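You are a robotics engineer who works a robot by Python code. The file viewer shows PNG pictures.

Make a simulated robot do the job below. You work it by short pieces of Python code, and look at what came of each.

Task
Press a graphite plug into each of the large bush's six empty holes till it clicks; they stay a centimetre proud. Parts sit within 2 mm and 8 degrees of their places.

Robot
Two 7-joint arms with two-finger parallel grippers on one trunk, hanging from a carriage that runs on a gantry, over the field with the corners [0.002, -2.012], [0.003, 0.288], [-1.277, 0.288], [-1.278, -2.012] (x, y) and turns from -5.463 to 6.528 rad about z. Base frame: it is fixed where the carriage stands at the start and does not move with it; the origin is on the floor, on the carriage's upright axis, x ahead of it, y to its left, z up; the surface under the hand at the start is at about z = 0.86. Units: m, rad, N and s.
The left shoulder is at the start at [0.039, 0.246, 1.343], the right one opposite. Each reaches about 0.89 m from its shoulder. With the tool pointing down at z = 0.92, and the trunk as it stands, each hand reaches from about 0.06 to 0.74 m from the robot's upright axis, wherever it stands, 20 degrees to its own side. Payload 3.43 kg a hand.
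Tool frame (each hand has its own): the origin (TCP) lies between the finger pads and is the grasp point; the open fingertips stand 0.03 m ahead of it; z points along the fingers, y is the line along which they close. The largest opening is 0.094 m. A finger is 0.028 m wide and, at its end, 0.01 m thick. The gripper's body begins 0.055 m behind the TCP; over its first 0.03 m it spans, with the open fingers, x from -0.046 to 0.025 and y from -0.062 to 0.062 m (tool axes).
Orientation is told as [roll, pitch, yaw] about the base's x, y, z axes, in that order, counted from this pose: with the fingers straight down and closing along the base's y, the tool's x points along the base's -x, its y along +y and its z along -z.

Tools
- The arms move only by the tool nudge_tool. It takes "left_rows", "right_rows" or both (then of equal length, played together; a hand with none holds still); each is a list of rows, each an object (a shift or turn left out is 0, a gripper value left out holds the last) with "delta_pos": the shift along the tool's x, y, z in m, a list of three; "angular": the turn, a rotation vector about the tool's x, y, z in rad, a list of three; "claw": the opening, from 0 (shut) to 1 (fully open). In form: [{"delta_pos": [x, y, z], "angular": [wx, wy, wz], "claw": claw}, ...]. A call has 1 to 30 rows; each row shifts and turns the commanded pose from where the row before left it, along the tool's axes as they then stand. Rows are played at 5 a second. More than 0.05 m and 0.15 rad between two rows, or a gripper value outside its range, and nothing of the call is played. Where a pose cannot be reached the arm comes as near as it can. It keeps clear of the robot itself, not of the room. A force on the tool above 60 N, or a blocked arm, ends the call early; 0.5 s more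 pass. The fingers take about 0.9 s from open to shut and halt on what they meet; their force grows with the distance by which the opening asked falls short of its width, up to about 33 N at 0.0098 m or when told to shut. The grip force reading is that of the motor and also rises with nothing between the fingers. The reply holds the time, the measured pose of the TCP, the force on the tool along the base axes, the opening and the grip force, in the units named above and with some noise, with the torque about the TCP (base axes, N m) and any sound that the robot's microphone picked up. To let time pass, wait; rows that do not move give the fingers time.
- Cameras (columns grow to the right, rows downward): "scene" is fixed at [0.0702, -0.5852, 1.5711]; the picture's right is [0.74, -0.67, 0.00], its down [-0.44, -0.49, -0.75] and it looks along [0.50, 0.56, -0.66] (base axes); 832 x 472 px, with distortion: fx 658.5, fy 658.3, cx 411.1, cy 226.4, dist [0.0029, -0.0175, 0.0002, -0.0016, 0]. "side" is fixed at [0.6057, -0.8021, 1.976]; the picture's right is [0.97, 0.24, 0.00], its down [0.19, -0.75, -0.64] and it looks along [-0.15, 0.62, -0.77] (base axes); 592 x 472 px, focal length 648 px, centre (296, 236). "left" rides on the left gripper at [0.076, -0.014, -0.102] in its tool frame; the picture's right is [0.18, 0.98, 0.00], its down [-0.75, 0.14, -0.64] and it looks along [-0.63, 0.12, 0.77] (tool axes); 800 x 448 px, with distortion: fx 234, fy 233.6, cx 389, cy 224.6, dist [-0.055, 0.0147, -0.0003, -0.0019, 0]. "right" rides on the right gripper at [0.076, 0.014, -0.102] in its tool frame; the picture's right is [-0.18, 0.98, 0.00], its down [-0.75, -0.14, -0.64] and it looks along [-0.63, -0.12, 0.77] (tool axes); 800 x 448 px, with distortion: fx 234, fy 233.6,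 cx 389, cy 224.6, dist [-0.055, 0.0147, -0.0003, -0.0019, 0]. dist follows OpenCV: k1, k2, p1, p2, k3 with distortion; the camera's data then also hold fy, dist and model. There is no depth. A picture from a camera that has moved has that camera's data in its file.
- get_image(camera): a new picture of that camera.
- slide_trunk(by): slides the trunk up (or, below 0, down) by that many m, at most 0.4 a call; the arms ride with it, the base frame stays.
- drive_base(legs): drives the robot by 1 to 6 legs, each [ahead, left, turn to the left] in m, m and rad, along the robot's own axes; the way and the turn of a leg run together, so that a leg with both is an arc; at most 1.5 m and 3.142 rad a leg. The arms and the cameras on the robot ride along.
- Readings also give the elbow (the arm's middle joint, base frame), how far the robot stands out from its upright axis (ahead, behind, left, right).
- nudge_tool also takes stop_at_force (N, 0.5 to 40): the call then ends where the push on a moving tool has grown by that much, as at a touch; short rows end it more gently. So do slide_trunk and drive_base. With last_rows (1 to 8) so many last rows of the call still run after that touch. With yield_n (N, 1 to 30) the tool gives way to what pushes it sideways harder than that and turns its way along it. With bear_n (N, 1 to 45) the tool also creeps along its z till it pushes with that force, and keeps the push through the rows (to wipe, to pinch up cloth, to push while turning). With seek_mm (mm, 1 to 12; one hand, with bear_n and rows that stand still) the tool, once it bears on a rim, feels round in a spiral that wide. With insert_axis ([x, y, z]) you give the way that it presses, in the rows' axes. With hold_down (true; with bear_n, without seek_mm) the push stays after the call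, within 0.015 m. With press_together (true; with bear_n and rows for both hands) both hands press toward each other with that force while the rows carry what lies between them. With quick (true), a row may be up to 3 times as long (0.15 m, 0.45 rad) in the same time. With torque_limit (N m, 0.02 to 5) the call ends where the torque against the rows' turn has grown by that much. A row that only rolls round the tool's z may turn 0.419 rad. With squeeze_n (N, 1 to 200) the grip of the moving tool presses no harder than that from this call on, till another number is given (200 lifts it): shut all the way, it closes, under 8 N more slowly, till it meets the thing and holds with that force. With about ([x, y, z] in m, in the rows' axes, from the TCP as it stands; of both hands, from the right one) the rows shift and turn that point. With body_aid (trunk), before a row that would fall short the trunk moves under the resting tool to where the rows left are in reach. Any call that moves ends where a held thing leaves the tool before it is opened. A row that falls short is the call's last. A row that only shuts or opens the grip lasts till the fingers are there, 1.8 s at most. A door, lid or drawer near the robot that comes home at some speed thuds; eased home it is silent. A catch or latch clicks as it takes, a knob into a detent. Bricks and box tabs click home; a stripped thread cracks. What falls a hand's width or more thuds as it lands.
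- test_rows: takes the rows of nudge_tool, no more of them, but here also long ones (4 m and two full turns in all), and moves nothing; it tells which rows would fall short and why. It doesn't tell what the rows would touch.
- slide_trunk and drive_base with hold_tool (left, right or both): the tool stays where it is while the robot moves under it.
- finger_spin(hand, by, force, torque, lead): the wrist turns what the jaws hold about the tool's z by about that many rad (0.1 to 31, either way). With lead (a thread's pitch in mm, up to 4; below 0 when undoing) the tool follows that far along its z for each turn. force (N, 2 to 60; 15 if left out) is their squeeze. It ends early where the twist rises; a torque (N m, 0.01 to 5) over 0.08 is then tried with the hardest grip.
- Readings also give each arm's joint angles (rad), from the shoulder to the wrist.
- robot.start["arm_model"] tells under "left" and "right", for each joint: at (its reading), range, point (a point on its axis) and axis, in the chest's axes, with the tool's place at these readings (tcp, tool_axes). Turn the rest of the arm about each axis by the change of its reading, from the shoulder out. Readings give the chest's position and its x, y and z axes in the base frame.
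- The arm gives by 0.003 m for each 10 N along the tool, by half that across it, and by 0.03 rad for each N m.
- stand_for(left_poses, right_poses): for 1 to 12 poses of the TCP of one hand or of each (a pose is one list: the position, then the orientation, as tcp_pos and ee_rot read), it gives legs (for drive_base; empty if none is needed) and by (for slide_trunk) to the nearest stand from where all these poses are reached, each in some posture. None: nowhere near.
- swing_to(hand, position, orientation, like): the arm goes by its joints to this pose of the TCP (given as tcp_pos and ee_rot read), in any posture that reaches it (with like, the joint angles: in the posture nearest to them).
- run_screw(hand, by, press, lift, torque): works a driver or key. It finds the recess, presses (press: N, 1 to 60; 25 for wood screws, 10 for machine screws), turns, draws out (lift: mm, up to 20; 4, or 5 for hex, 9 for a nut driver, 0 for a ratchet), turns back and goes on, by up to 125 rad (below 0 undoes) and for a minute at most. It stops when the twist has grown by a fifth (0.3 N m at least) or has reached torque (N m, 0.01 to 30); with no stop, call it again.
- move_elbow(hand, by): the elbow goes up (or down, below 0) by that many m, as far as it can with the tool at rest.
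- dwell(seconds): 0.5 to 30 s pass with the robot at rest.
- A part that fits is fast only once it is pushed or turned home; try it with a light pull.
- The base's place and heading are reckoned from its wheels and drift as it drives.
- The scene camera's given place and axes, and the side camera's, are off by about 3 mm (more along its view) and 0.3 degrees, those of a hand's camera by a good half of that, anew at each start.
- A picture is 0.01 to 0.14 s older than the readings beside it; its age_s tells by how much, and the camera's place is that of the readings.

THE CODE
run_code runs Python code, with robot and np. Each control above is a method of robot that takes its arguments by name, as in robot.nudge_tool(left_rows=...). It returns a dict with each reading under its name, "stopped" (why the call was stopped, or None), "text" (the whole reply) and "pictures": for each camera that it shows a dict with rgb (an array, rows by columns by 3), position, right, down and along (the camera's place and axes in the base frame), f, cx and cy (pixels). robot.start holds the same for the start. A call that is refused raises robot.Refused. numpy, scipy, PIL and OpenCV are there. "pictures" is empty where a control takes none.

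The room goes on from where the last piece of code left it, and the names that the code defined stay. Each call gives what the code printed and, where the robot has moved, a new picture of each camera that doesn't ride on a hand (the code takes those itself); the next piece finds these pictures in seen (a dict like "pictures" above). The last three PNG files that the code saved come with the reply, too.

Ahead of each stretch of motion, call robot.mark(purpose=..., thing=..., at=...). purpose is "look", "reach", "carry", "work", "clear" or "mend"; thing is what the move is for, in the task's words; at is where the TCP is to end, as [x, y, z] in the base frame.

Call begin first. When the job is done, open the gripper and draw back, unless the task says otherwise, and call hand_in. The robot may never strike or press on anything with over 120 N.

Request:
begin()

```text
The code runs in /workdir/runs/start0.
clock: 0.0
left_tcp_pos: [0.5452, 0.1291, 1.2417]
left_ee_rot: [0.001, 0.0, 0.001]
left_ft_force: [0.3, 0.6, 0.9]
left_wrist_torque: [0.0, -0.03, -0.01]
left_grip_width: 0.0939
left_grasp_force: 0.0
left_joint angles: [2.135, 0.318, -1.97, 1.414, -1.459, 0.557, 2.59]
left_elbow: [0.3241, 0.3259, 1.5101]
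right_tcp_pos: [0.4392, -0.304, 1.259]
right_ee_rot: [0.0, 0.001, -0.002]
right_ft_force: [0.8, 0.8, 0.0]
right_wrist_torque: [0.0, 0.02, 0.0]
right_grip_width: 0.094
right_grasp_force: 0.0
right_joint angles: [-0.457, 2.443, 0.611, 1.974, -1.183, 0.668, 2.576]
right_elbow: [0.1827, -0.4504, 1.5736]
trunk travel left (down, up): [-0.496, 0.285]
robot x, y, heading: [-0.0009, 0.0006, -0.004]
stands out: [0.599, 0.094, 0.405, 0.534]
chest position: [-0.0011, 0.0011, 1.3428]
chest axes: [[1.0, 0.0, 0.0], [0.0, 1.0, 0.0], [0.0, 0.0, 1.0]]
at 0 s; pictures: scene, side
```

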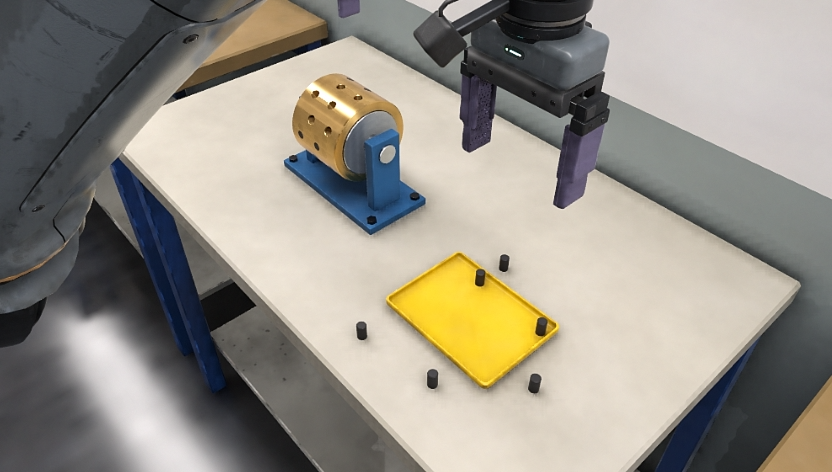

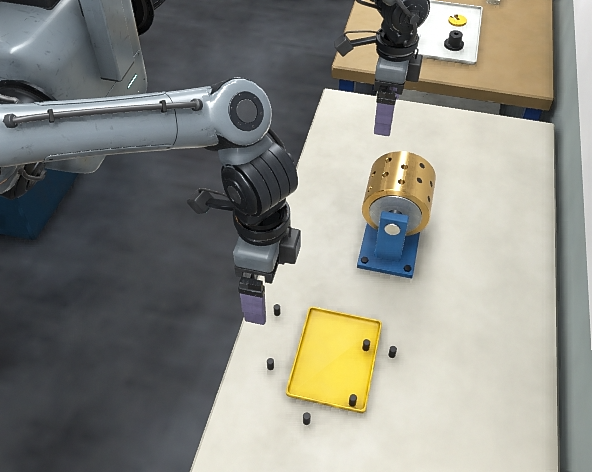

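```python
from PIL import Image
import cv2
print(robot.start.keys())
P={}
for c in ['scene','side','left','right']:
    r=robot.get_image(camera=c)
    P[c]=r['pictures'][c]
    print(c,{k:v for k,v in P[c].items() if k!='rgb'})
def crop(p,box,s,name):
    im=Image.fromarray(p['rgb'] if isinstance(p,dict) else p).crop(box)
    im=im.resize((int(im.width*s),int(im.height*s)),Image.LANCZOS); im.save(name)
crop(P['scene'],(270,55,440,245),6,'a.png')
crop(P['side'],(340,135,460,290),7,'b.png')
crop(P['left'],(0,0,800,448),2,'c.png')
print(robot.start['arm_model'])
```

```text
dict_keys(['stopped', 'text', 'clock', 'left_tcp_pos', 'left_ee_rot', 'left_ft_force', 'left_wrist_torque', 'left_grip_width', 'left_grasp_force', 'left_joint angles', 'left_elbow', 'right_tcp_pos', 'right_ee_rot', 'right_ft_force', 'right_wrist_torque', 'right_grip_width', 'right_grasp_force', 'right_joint angles', 'right_elbow', 'trunk travel left (down, up)', 'robot x, y, heading', 'stands out', 'chest position', 'chest axes', 'pictures', 'arm_model'])
scene {'position': array([ 0.0702, -0.5852,  1.5711]), 'right': array([ 0.7449, -0.6671,  0.    ]), 'down': array([-0.4432, -0.4949, -0.7475]), 'along': array([ 0.4987,  0.5568, -0.6643]), 'f': 658.5, 'cx': 411.1, 'cy': 226.4, 'fy': 658.3, 'dist': array([ 0.0029, -0.0175,  0.0002, -0.0016,  0.    ]), 'model': 'radial', 'age_s': 0.097}
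side {'position': array([ 0.6057, -0.8021,  1.976 ]), 'right': array([0.9705, 0.2412, 0.    ]), 'down': array([ 0.1853, -0.7454, -0.6404]), 'along': array([-0.1545,  0.6214, -0.7681]), 'f': 648.4, 'cx': 296.0, 'cy': 236.0, 'age_s': 0.064}
left {'position': array([0.4678, 0.1145, 1.3458]), 'right': array([-1.831e-01,  9.831e-01,  4.000e-04]), 'down': array([0.7529, 0.1399, 0.6431]), 'along': array([ 0.6322,  0.1181, -0.7657]), 'f': 234.0, 'cx': 389.0, 'cy': 224.6, 'fy': 233.6, 'dist': array([-0.055 ,  0.0147, -0.0003, -0.0019,  0.    ]), 'model': 'radial', 'age_s': 0.054}
right {'position': array([ 0.3637, -0.2902,  1.3621]), 'right': array([ 1.841e-01,  9.829e-01, -2.000e-04]), 'down': array([ 0.7542, -0.1411,  0.6412]), 'along': array([ 0.6303, -0.1182, -0.7673]), 'f': 234.0, 'cx': 389.0, 'cy': 224.6, 'fy': 233.6, 'dist': array([-0.055 ,  0.0147, -0.0003, -0.0019,  0.    ]), 'model': 'radial', 'age_s': 0.026}
{'left': {'at': [2.13401, 0.31782, -1.9703, 1.41389, -1.45997, 0.55676, 2.58955], 'range': [[-1.15192, 2.96706], [-0.40143, 2.56563], [-2.56563, 2.56563], [0.03491, 2.51327], [-1.46608, 1.46608], [-2.00713, 2.00713], [-3.00197, 3.00197]], 'point': [[0.04, 0.1732, 0.0], [0.04, 0.2462, 0.0], [0.1216, 0.2779, 0.0516], [0.3262, 0.3247, 0.1664], [0.5105, 0.1078, 0.1563], [0.5456, 0.1294, 0.09], [0.5456, 0.1294, 0.035]], 'axis': [[0.0, -1.0, 0.0], [-0.5339, 0.0, 0.8455], [-0.8032, -0.3125, -0.5072], [0.3891, 0.3696, -0.8438], [-0.7229, -0.4453, -0.5284], [-0.5245, 0.8514, -0.0001], [0.0, 0.0001, 1.0]], 'slides': [False, False, False, False, False, False, False], 'tcp': [0.5456, 0.1294, -0.1], 'tool_axes': [[-1.0, 0.0, 0.0], [0.0, 1.0, -0.0001], [0.0, -0.0001, -1.0]]}, 'right': {'at': [-0.45675, 2.44276, 0.61087, 1.97327, -1.18298, 0.66916, 2.57698], 'range': [[-1.15192,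 2.96706], [-0.40143, 2.56563], [-2.56563, 2.56563], [0.03491, 2.51327], [-1.46608, 1.46608], [-2.00713, 2.00713], [-3.00197, 3.00197]], 'point': [[0.04, -0.1732, 0.0], [0.04, -0.2462, 0.0], [0.0743, -0.3116, 0.0699], [0.1825, -0.4504, 0.2319], [0.3996, -0.2779, 0.1673], [0.4405, -0.3039, 0.106], [0.4405, -0.3039, 0.051]], 'axis': [[0.0, -1.0, 0.0], [-0.8975, 0.0, 0.441], [0.3376, -0.6434, 0.6871], [-0.2823, 0.6271, 0.7259], [0.6623, -0.42, 0.6204], [0.5357, 0.8444, -0.0003], [0.0, -0.0003, -1.0]], 'slides': [False, False, False, False, False, False, False], 'tcp': [0.4405, -0.3039, -0.084], 'tool_axes': [[-1.0, 0.0007, 0.0], [0.0007, 1.0, -0.0003], [0.0, -0.0003, -1.0]]}}
at 0 s; pictures: a.png, b.png, c.png
```

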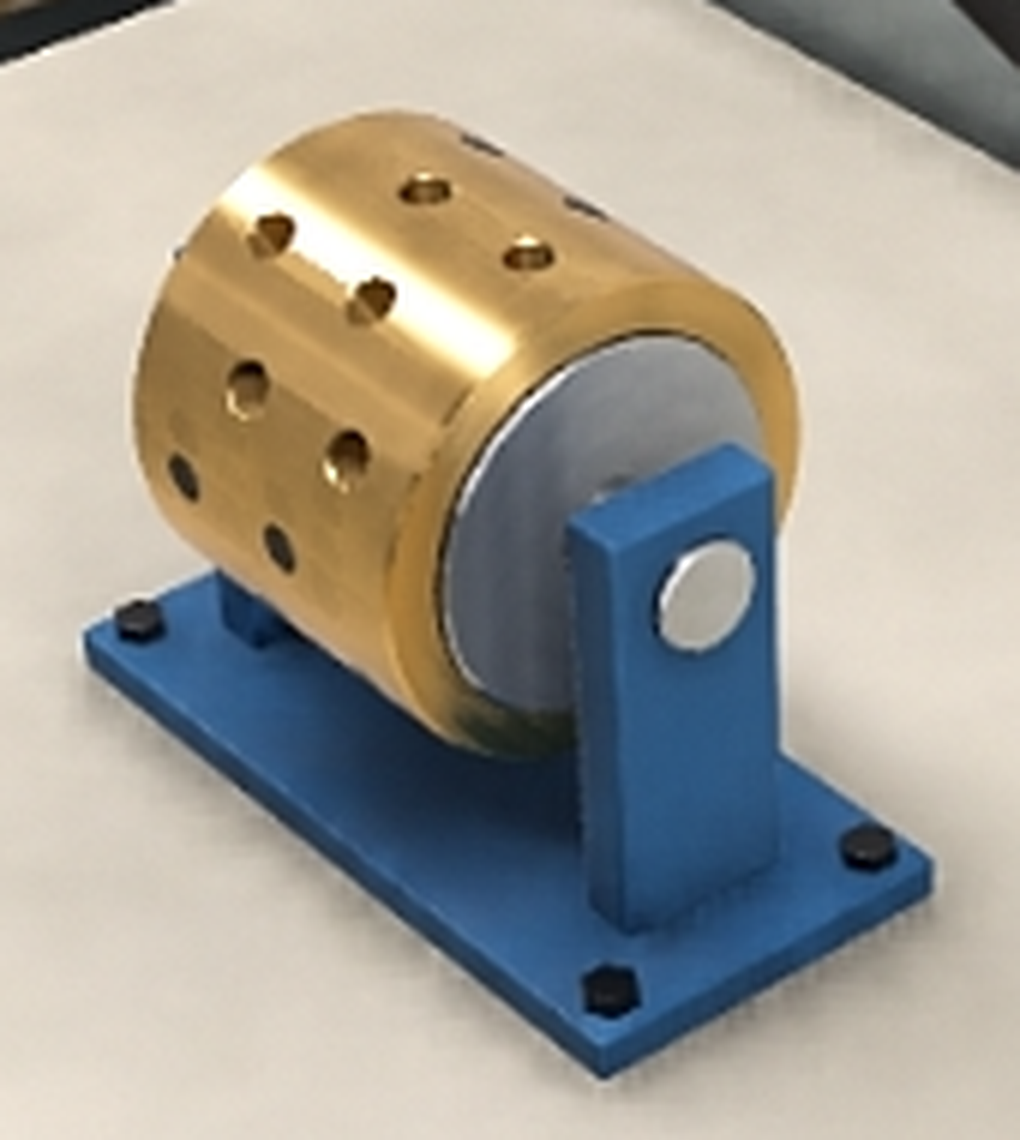

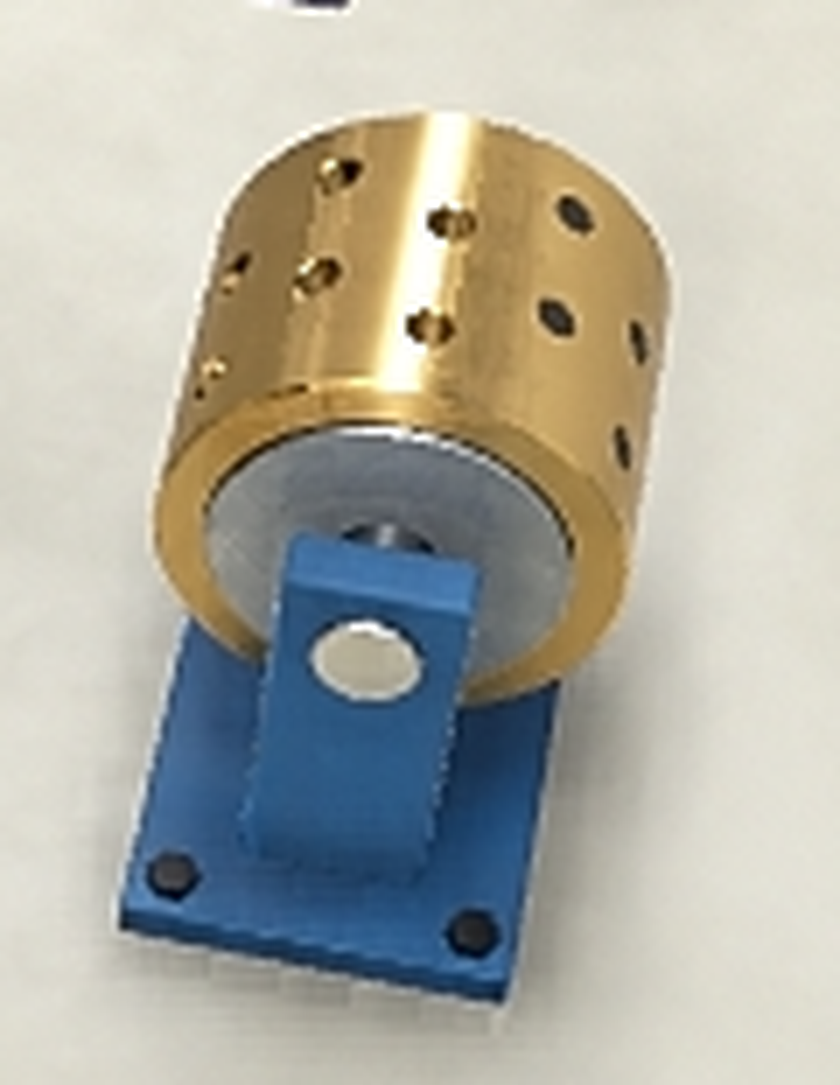

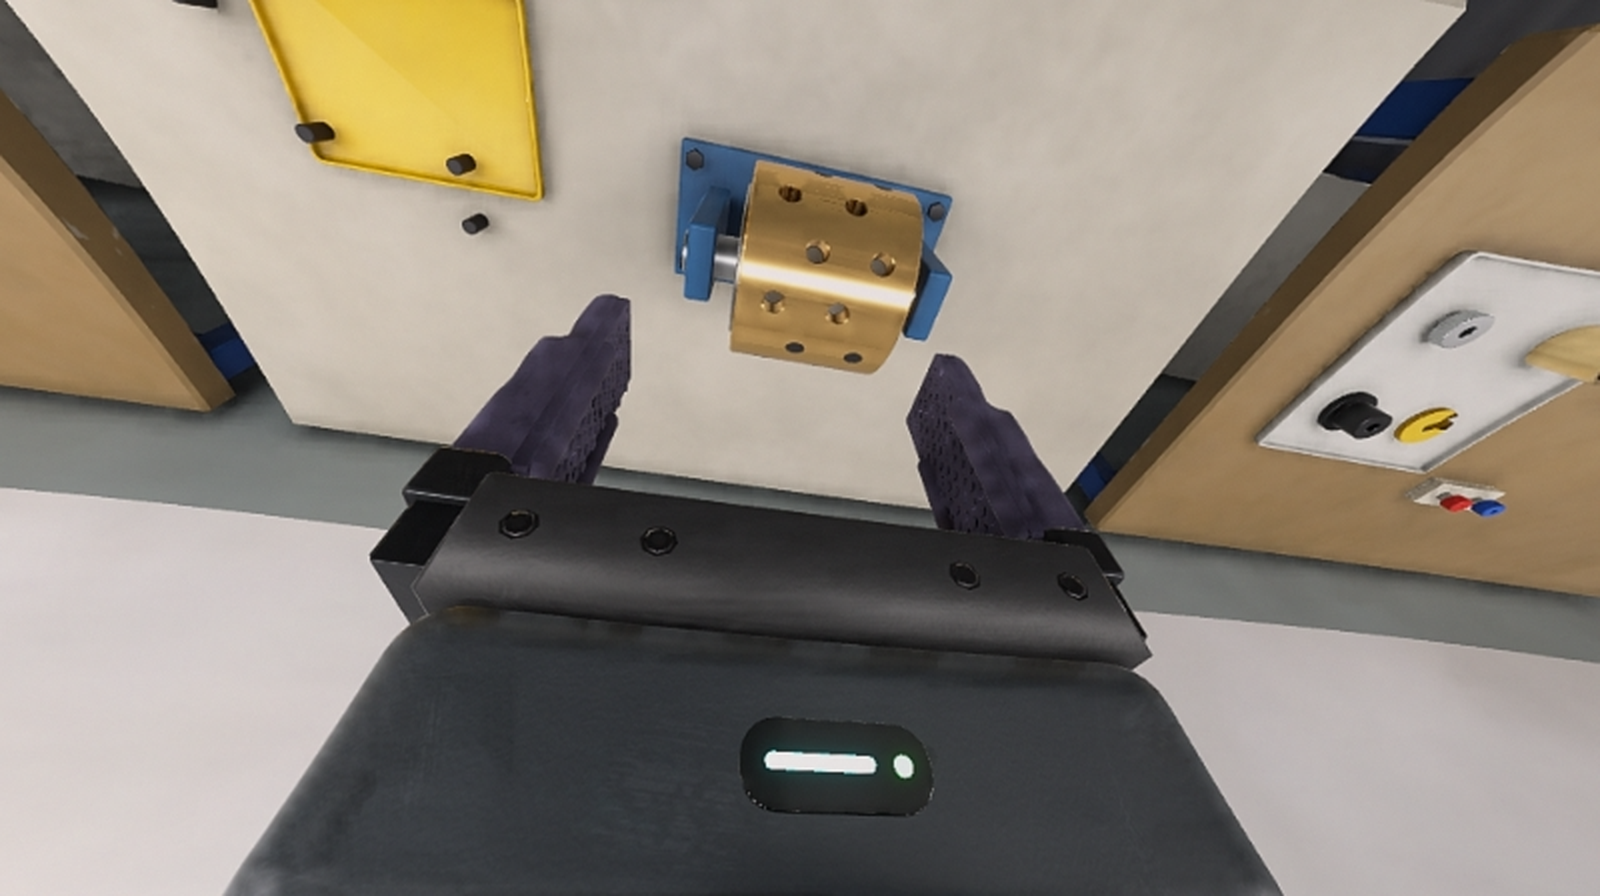

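```python
def avg(c,n=6):
    ps=[robot.get_image(camera=c)['pictures'][c] for _ in range(n)]
    p=dict(ps[0]); p['rgb']=np.mean([q['rgb'].astype(float) for q in ps],0).round().astype(np.uint8)
    for k in ['position','right','down','along']: p[k]=np.mean([q[k] for q in ps],0)
    return p
P0={c:avg(c) for c in ['scene','side','left','right']}
crop(P0['left'],(325,55,490,200),7,'a.png')
crop(P0['right'],(0,0,800,448),2,'b.png')
crop(P0['scene'],(340,235,580,405),6,'c.png')
print(robot.get_image(camera='side')['text'])
```

```text
taken
at 0 s; pictures: a.png, b.png, c.png
```

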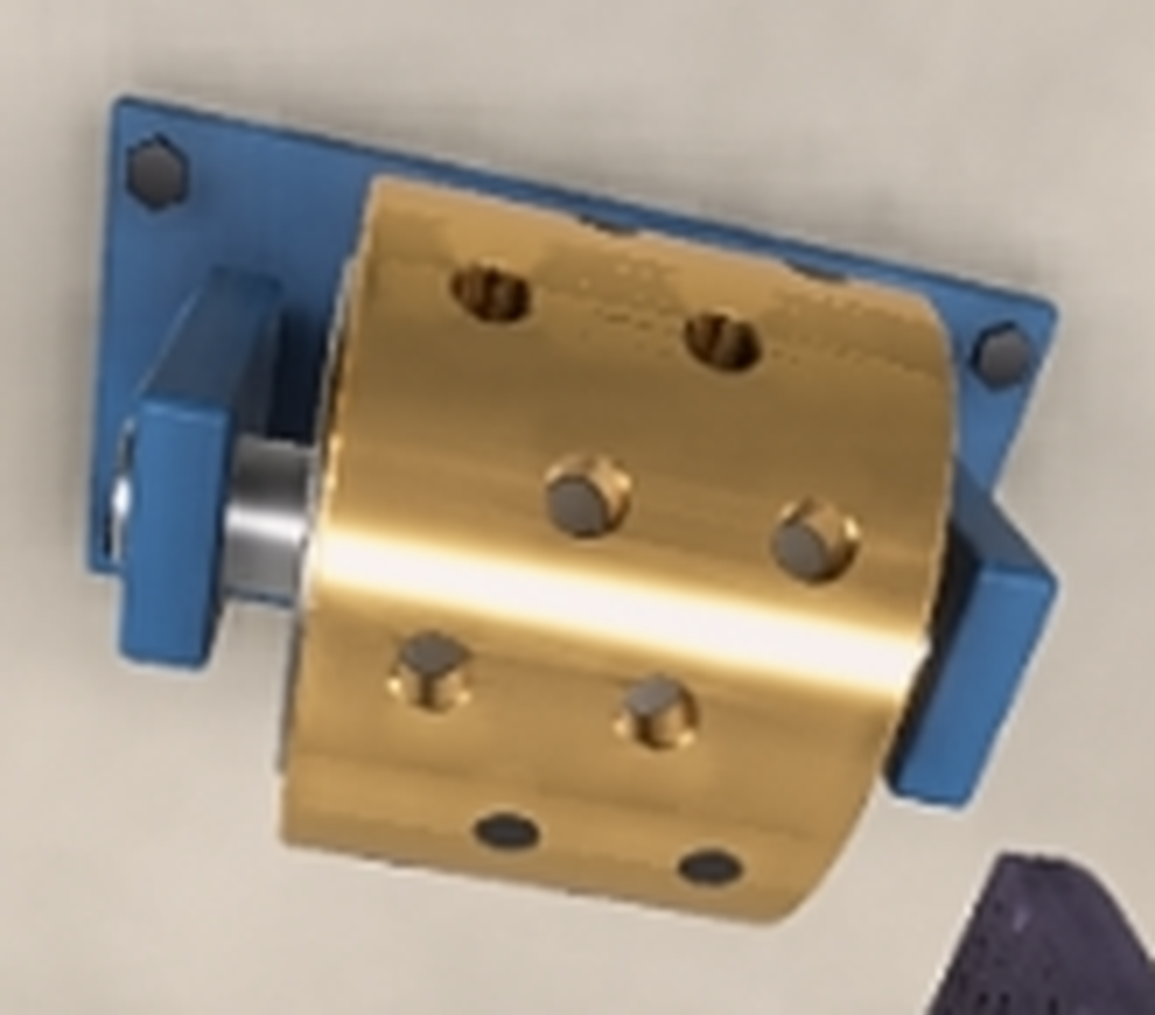

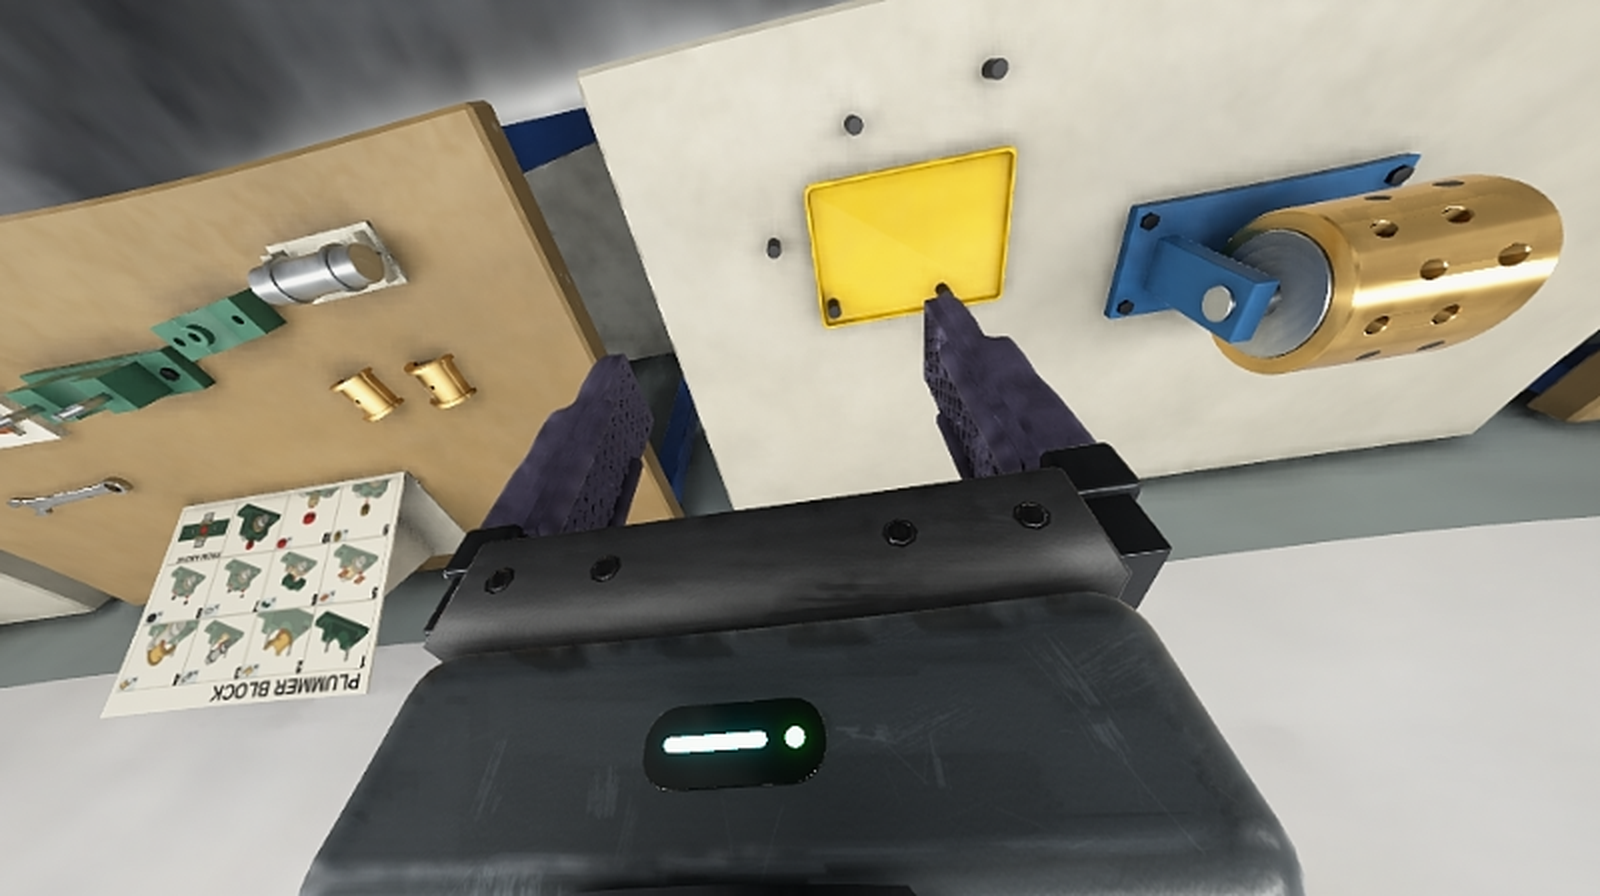

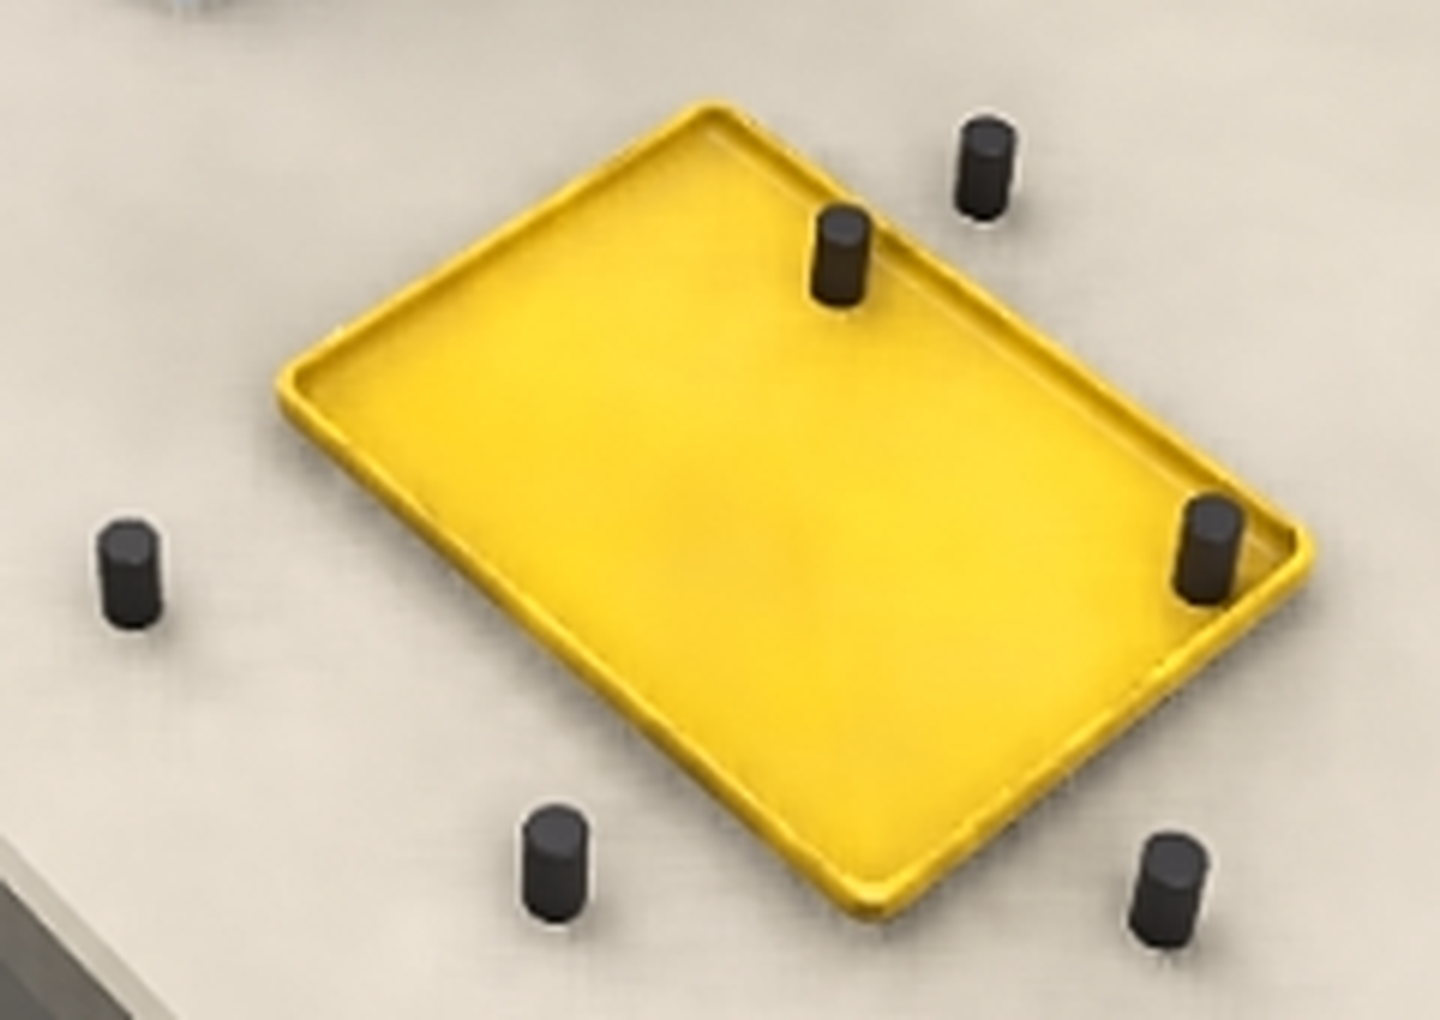

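```python
crop(P0['side'],(255,295,410,435),8,'a.png')
crop(P0['right'],(370,20,520,175),7,'b.png')
crop(P0['right'],(545,65,790,195),6,'c.png')
```

```text
at 0 s; pictures: a.png, b.png, c.png
```

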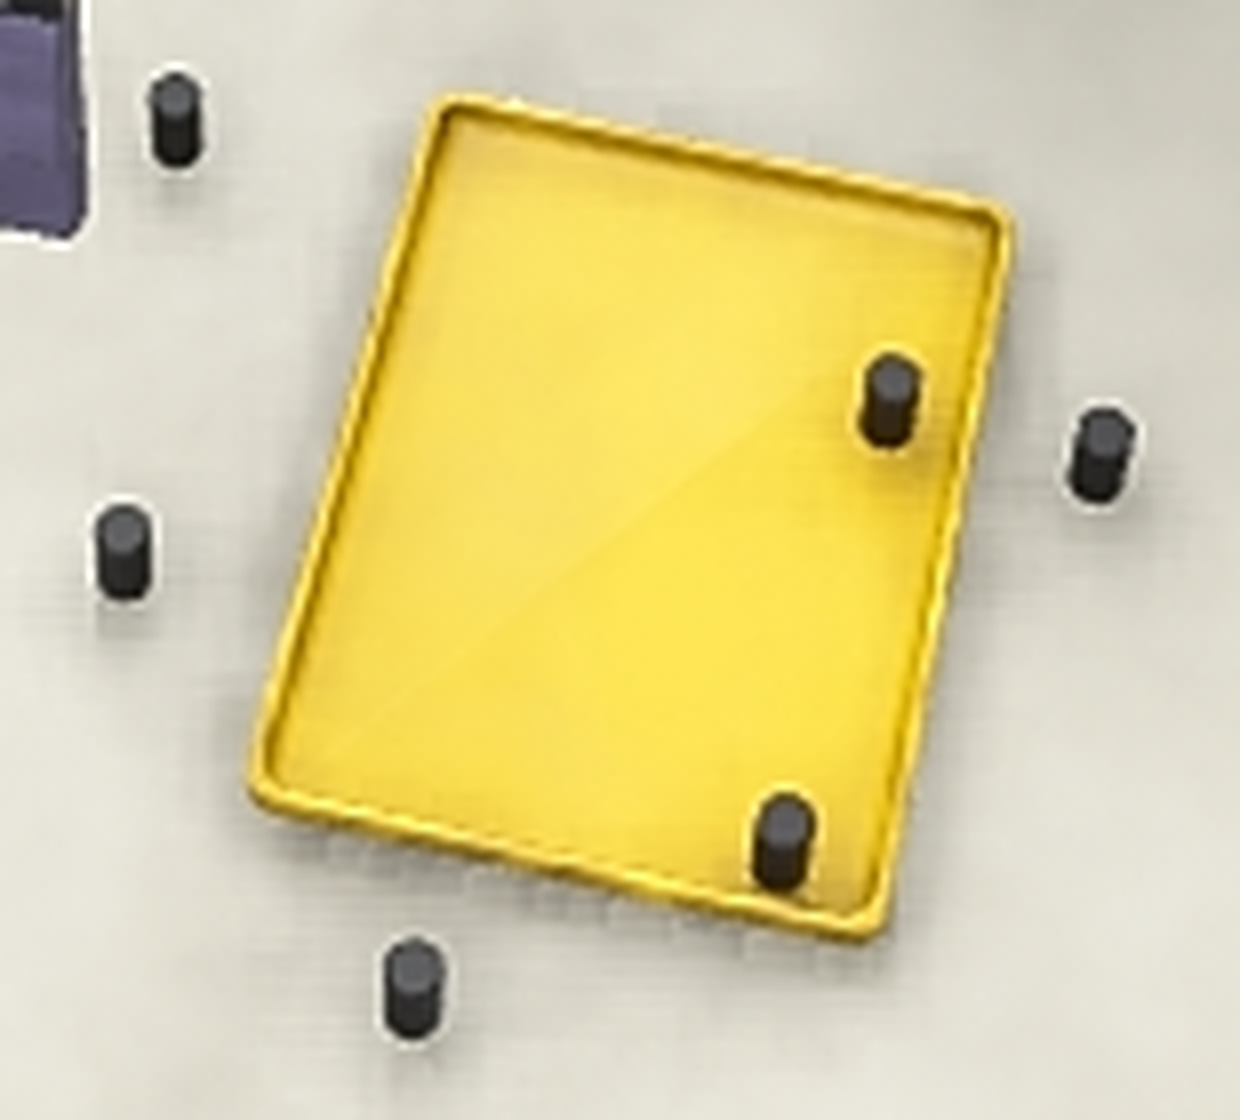

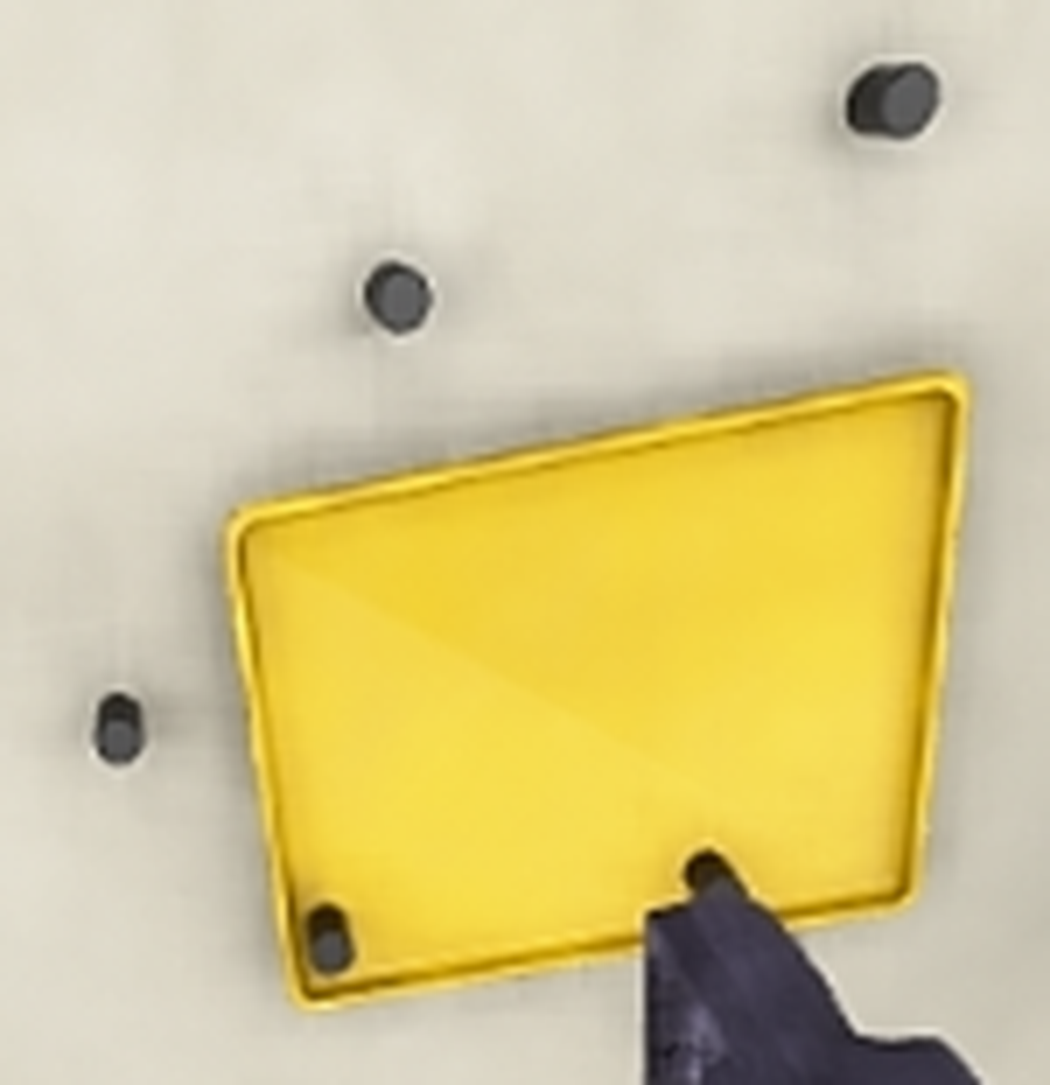

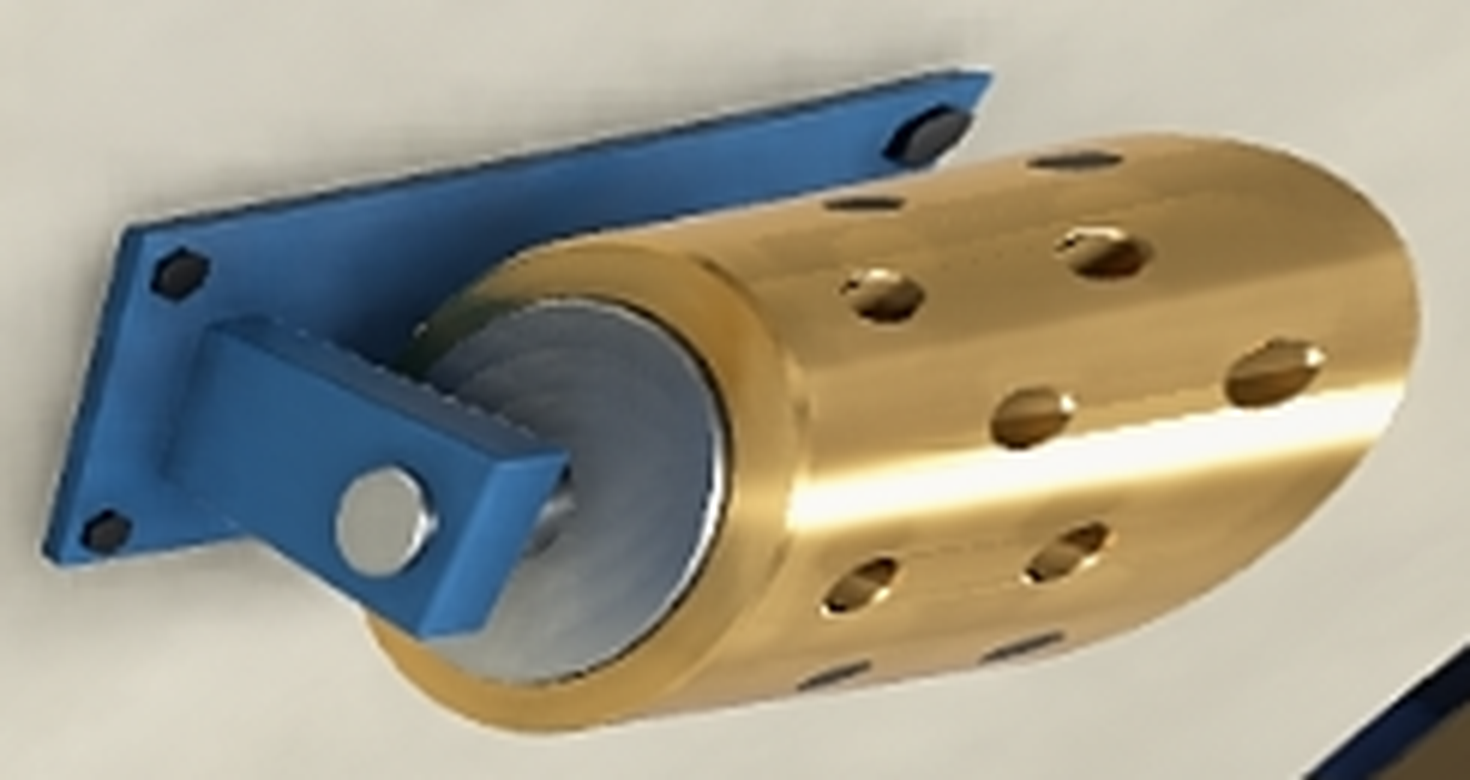

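```python
crop(P0['left'],(75,0,285,130),7,'a.png')
crop(P0['scene'],(280,65,430,240),7,'b.png')
crop(P0['side'],(350,145,445,285),9,'c.png')
```

```text
at 0 s; pictures: a.png, b.png, c.png
```

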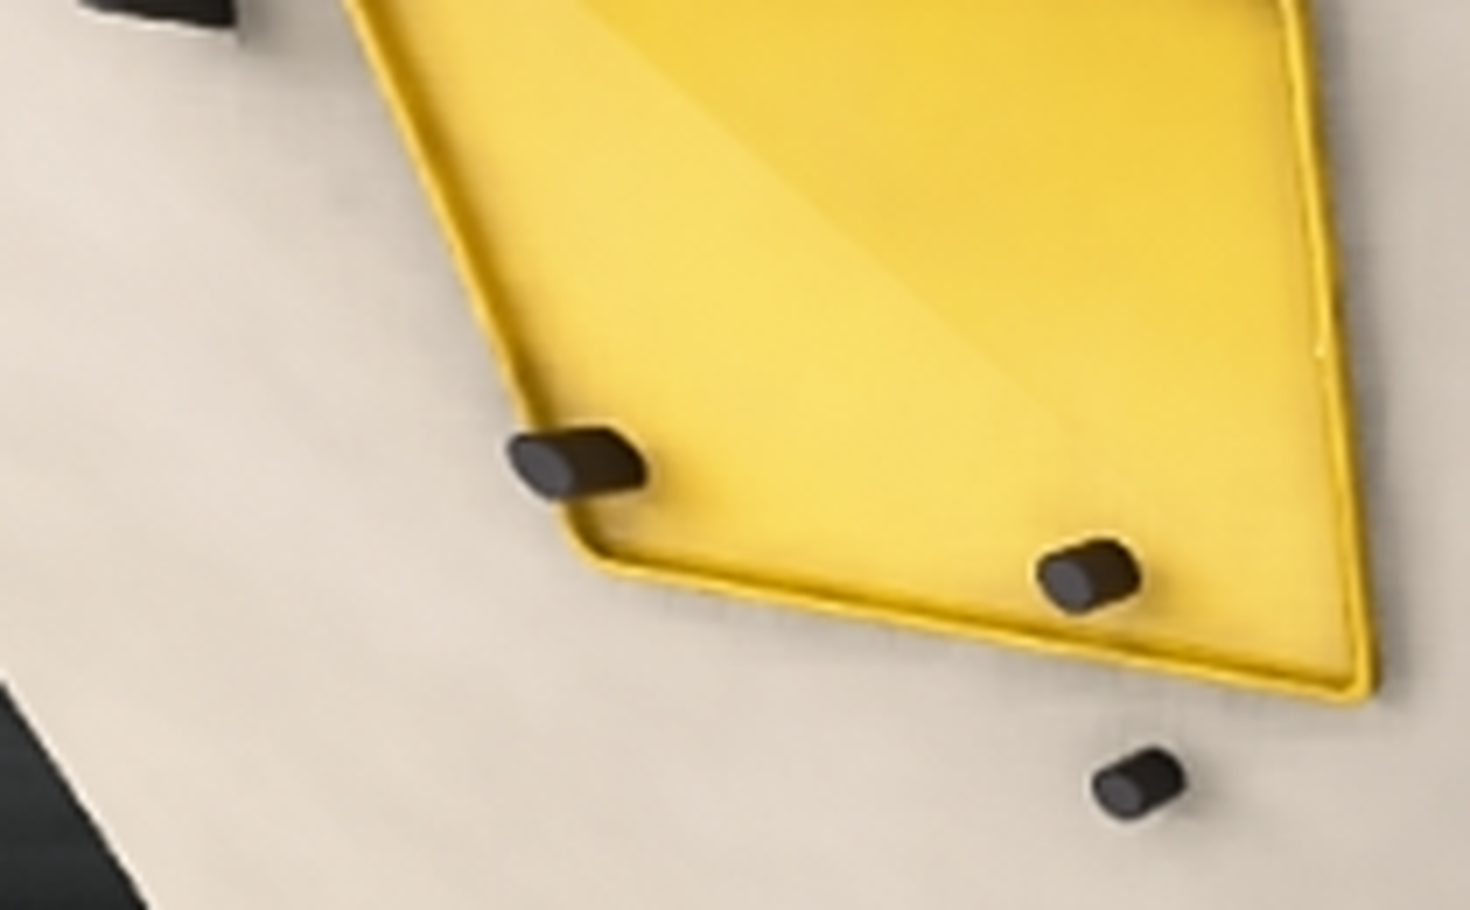

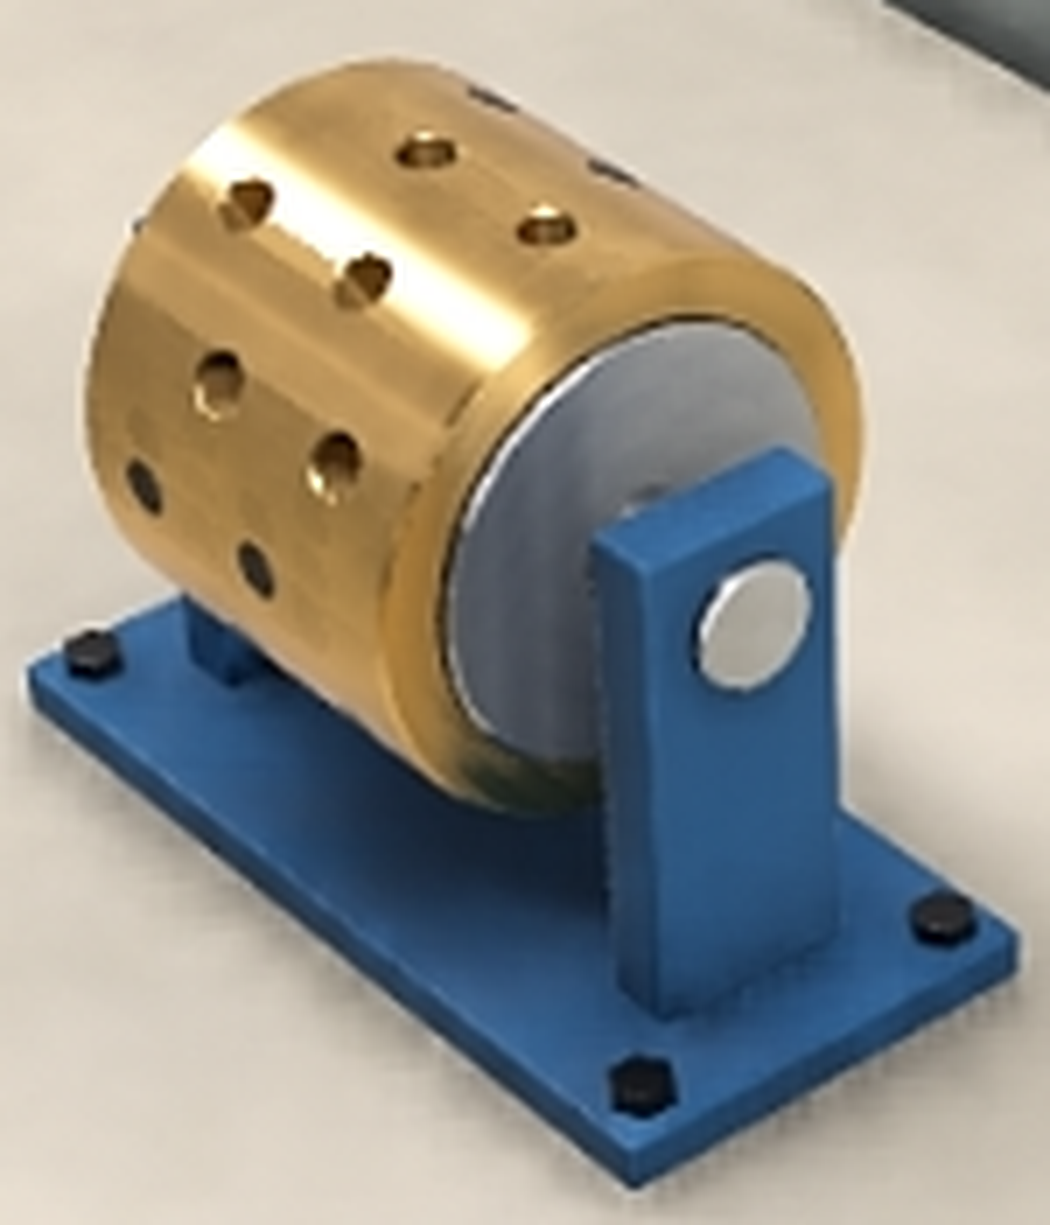

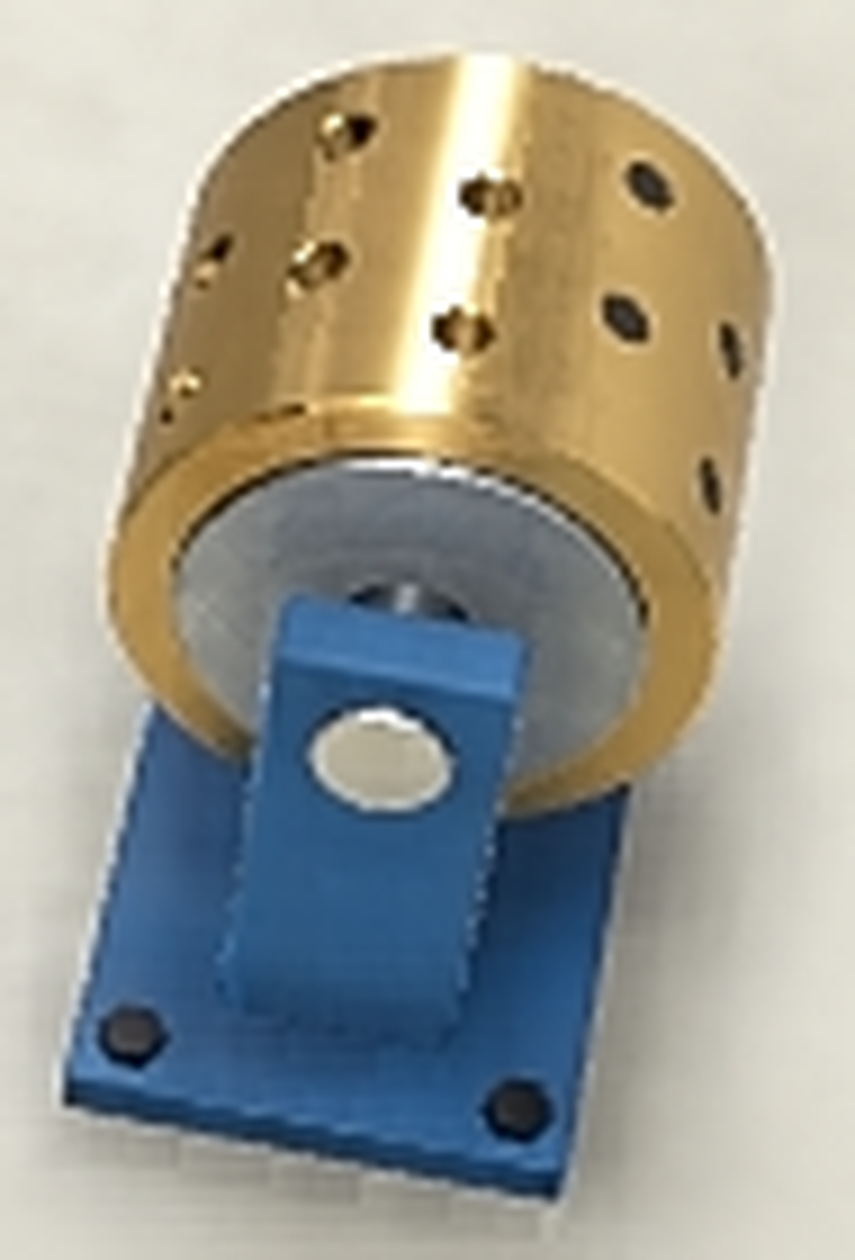

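```python
from scipy.spatial.transform import Rotation as Rot
from scipy.optimize import least_squares
np.set_printoptions(precision=4,suppress=True,linewidth=150)
def camR(p):
    M=np.array([p['right'],p['down'],p['along']]).T
    U,_,V=np.linalg.svd(M); return U@V
def proj(p,X,c=None):
    X=np.atleast_2d(X); R=camR(p); t=np.array(p['position'])
    if c is not None:
        t=t+R@c[:3]; R=R@Rot.from_rotvec(c[3:6]).as_matrix()
    Y=(X-t)@R
    x=Y[:,0]/Y[:,2]; y=Y[:,1]/Y[:,2]
    if 'dist' in p:
        k1,k2,p1,p2,k3=p['dist']; r2=x*x+y*y; f=1+k1*r2+k2*r2**2+k3*r2**3
        x,y=x*f+2*p1*x*y+p2*(r2+2*x*x), y*f+p1*(r2+2*y*y)+2*p2*x*y
    return np.c_[p['f']*x+p['cx'],p.get('fy',p['f'])*y+p['cy']]
def ray(p,uv,c=None):
    R=camR(p); t=np.array(p['position'])
    if c is not None:
        t=t+R@c[:3]; R=R@Rot.from_rotvec(c[3:6]).as_matrix()
    xd=(uv[0]-p['cx'])/p['f']; yd=(uv[1]-p['cy'])/p.get('fy',p['f']); x,y=xd,yd
    if 'dist' in p:
        k1,k2,p1,p2,k3=p['dist']
        for _ in range(50):
            r2=x*x+y*y; f=1+k1*r2+k2*r2**2+k3*r2**3
            x,y=(xd-2*p1*x*y-p2*(r2+2*x*x))/f,(yd-p1*(r2+2*y*y)-2*p2*x*y)/f
    d=R@np.array([x,y,1]); return t,d/np.linalg.norm(d)
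def tri(rs):
    A=sum(np.eye(3)-np.outer(d,d) for t,d in rs); b=sum((np.eye(3)-np.outer(d,d))@t for t,d in rs)
    return np.linalg.solve(A,b)
obs=[]
def add(cam,org,s,d):
    for k,(u,v) in d.items(): obs.append((cam,k,np.array([org[0]+u/s,org[1]+v/s])))
add('scene',(280,65),7,dict(A1=(334,466),A2=(218,384),B1=(362,281),B2=(247,204),C1=(547,228),C2=(426,151),D1=(614,172),D2=(492,98),Z1=(257,569),Z2=(144,487),b1=(644,1081),b2=(945,914),b3=(93,650),ax=(756,626)))
add('side',(350,145),9,dict(A1=(179,394),A2=(213,259),B1=(317,266),B2=(345,133),C1=(463,329),C2=(491,197),D1=(626,319),D2=(650,186),b1=(133,1032),b2=(518,1106),ax=(382,762)))
add('left',(325,55),7,dict(A1=(492,293),A2=(722,341),B1=(588,494),B2=(815,540),C1=(431,672),C2=(657,712),D1=(507,831),D2=(710,867),b1=(157,174),b3=(1003,356)))
add('right',(545,65),6,dict(A1=(883,295),A2=(1104,252),B1=(1033,417),B2=(1275,373),C1=(861,586),C2=(1067,553),D1=(835,676),D2=(1023,646),Z1=(865,204),Z2=(1075,159),b1=(184,274),b2=(108,532),b3=(935,135),ax=(380,521)))
add('scene',(340,235),6,dict(p1=(129,541),p2=(555,829),p3=(1175,857),p4=(1214,515),p5=(844,225),p6=(989,136)))
add('side',(255,295),8,dict(p1=(176,94),p2=(124,528),p3=(415,964),p4=(787,818),p5=(893,376),p6=(1107,430)))
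add('right',(370,20),7,dict(p1=(908,101),p2=(404,300),p3=(120,741),p4=(333,953)))
add('left',(75,0),7,dict(p4=(541,466),p5=(1066,583),p6=(1119,793)))
names=sorted({k for _,k,_ in obs}); cams=['scene','side','left','right']
X0={k:tri([ray(P0[c],uv) for c,kk,uv in obs if kk==k]) for k in names}
sig={'scene':[.002,.002,.004,.004,.004,.004],'side':[.002,.002,.004,.004,.004,.004],'left':[.0012,.0012,.002,.0025,.0025,.0025],'right':[.0012,.0012,.002,.0025,.0025,.0025]}
def res(v):
    C={c:v[6*i:6*i+6] for i,c in enumerate(cams)}; X={k:v[24+3*i:27+3*i] for i,k in enumerate(names)}
    r=[(proj(P0[c],X[k],C[c])[0]-uv)/0.3 for c,k,uv in obs]
    r+=[C[c]/sig[c] for c in cams]
    return np.concatenate(r)
s=least_squares(res,np.r_[np.zeros(24),np.concatenate([X0[k] for k in names])],x_scale=0.001)
C={c:s.x[6*i:6*i+6] for i,c in enumerate(cams)}; X={k:s.x[24+3*i:27+3*i] for i,k in enumerate(names)}
cov=np.linalg.inv(s.jac.T@s.jac); sd=np.sqrt(np.diag(cov))
print(s.cost*2,len(s.fun)-len(s.x))
for c in cams: print(c,C[c])
for i,k in enumerate(names): print(k,X[k],X0[k],sd[24+3*i:27+3*i])
```

```text
36.88980276697441 76
scene [-0.0001  0.      0.0006 -0.0042 -0.01   -0.0046]
side [-0.0001  0.0007  0.0006 -0.0025  0.0006  0.0035]
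left [ 0.      0.0001  0.0009 -0.0004  0.0015 -0.0009]
right [-0.      0.0001 -0.0013 -0.0023 -0.0019  0.0035]
A1 [0.5309 0.1354 1.0083] [0.5312 0.1316 1.0137] [0.0013 0.0013 0.002 ]
A2 [0.531  0.18   1.0078] [0.5312 0.1753 1.014 ] [0.0014 0.0015 0.0021]
B1 [0.5565 0.1577 1.034 ] [0.5567 0.1536 1.0394] [0.0014 0.0014 0.002 ]
B2 [0.5564 0.2016 1.0343] [0.5563 0.1964 1.0404] [0.0014 0.0015 0.002 ]
C1 [0.5916 0.1349 1.0435] [0.5916 0.1316 1.0483] [0.0014 0.0013 0.0019]
C2 [0.5919 0.1796 1.0429] [0.5917 0.1754 1.0483] [0.0015 0.0015 0.002 ]
D1 [0.6268 0.1572 1.0343] [0.6266 0.1535 1.039 ] [0.0015 0.0014 0.002 ]
D2 [0.6268 0.2019 1.034 ] [0.6264 0.1974 1.0393] [0.0016 0.0016 0.0021]
Z1 [0.5215 0.1576 0.9736] [0.5015 0.1049 1.0169] [0.0018 0.003  0.003 ]
Z2 [0.521  0.2014 0.9734] [0.5005 0.1436 1.0178] [0.0018 0.0031 0.0029]
ax [0.5914 0.0669 0.9735] [0.5891 0.0564 0.9857] [0.0015 0.0015 0.0022]
b1 [0.5448 0.0556 0.874 ] [0.5452 0.0525 0.8801] [0.0015 0.0013 0.0024]
b2 [0.6366 0.0548 0.8742] [0.6337 0.0448 0.888 ] [0.0017 0.0016 0.0026]
b3 [0.5448 0.2809 0.8732] [0.5457 0.274  0.8802] [0.0016 0.0021 0.0028]
p1 [ 0.3946 -0.1107  0.8818] [ 0.3954 -0.1186  0.8974] [0.0013 0.0013 0.0024]
p2 [ 0.4138 -0.2309  0.8816] [ 0.4147 -0.2347  0.8925] [0.0013 0.0012 0.0024]
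p3 [ 0.5057 -0.321   0.8818] [ 0.5061 -0.3226  0.8892] [0.0014 0.0013 0.0023]
p4 [ 0.5793 -0.2685  0.8858] [ 0.5796 -0.2693  0.8895] [0.0015 0.0012 0.0022]
p5 [ 0.5835 -0.1493  0.8843] [ 0.5847 -0.1511  0.8897] [0.0015 0.0012 0.0022]
p6 [ 0.6354 -0.1493  0.8804] [ 0.6365 -0.1512  0.8856] [0.0016 0.0012 0.0023]
at 0 s; pictures: none, as the robot has not moved
```

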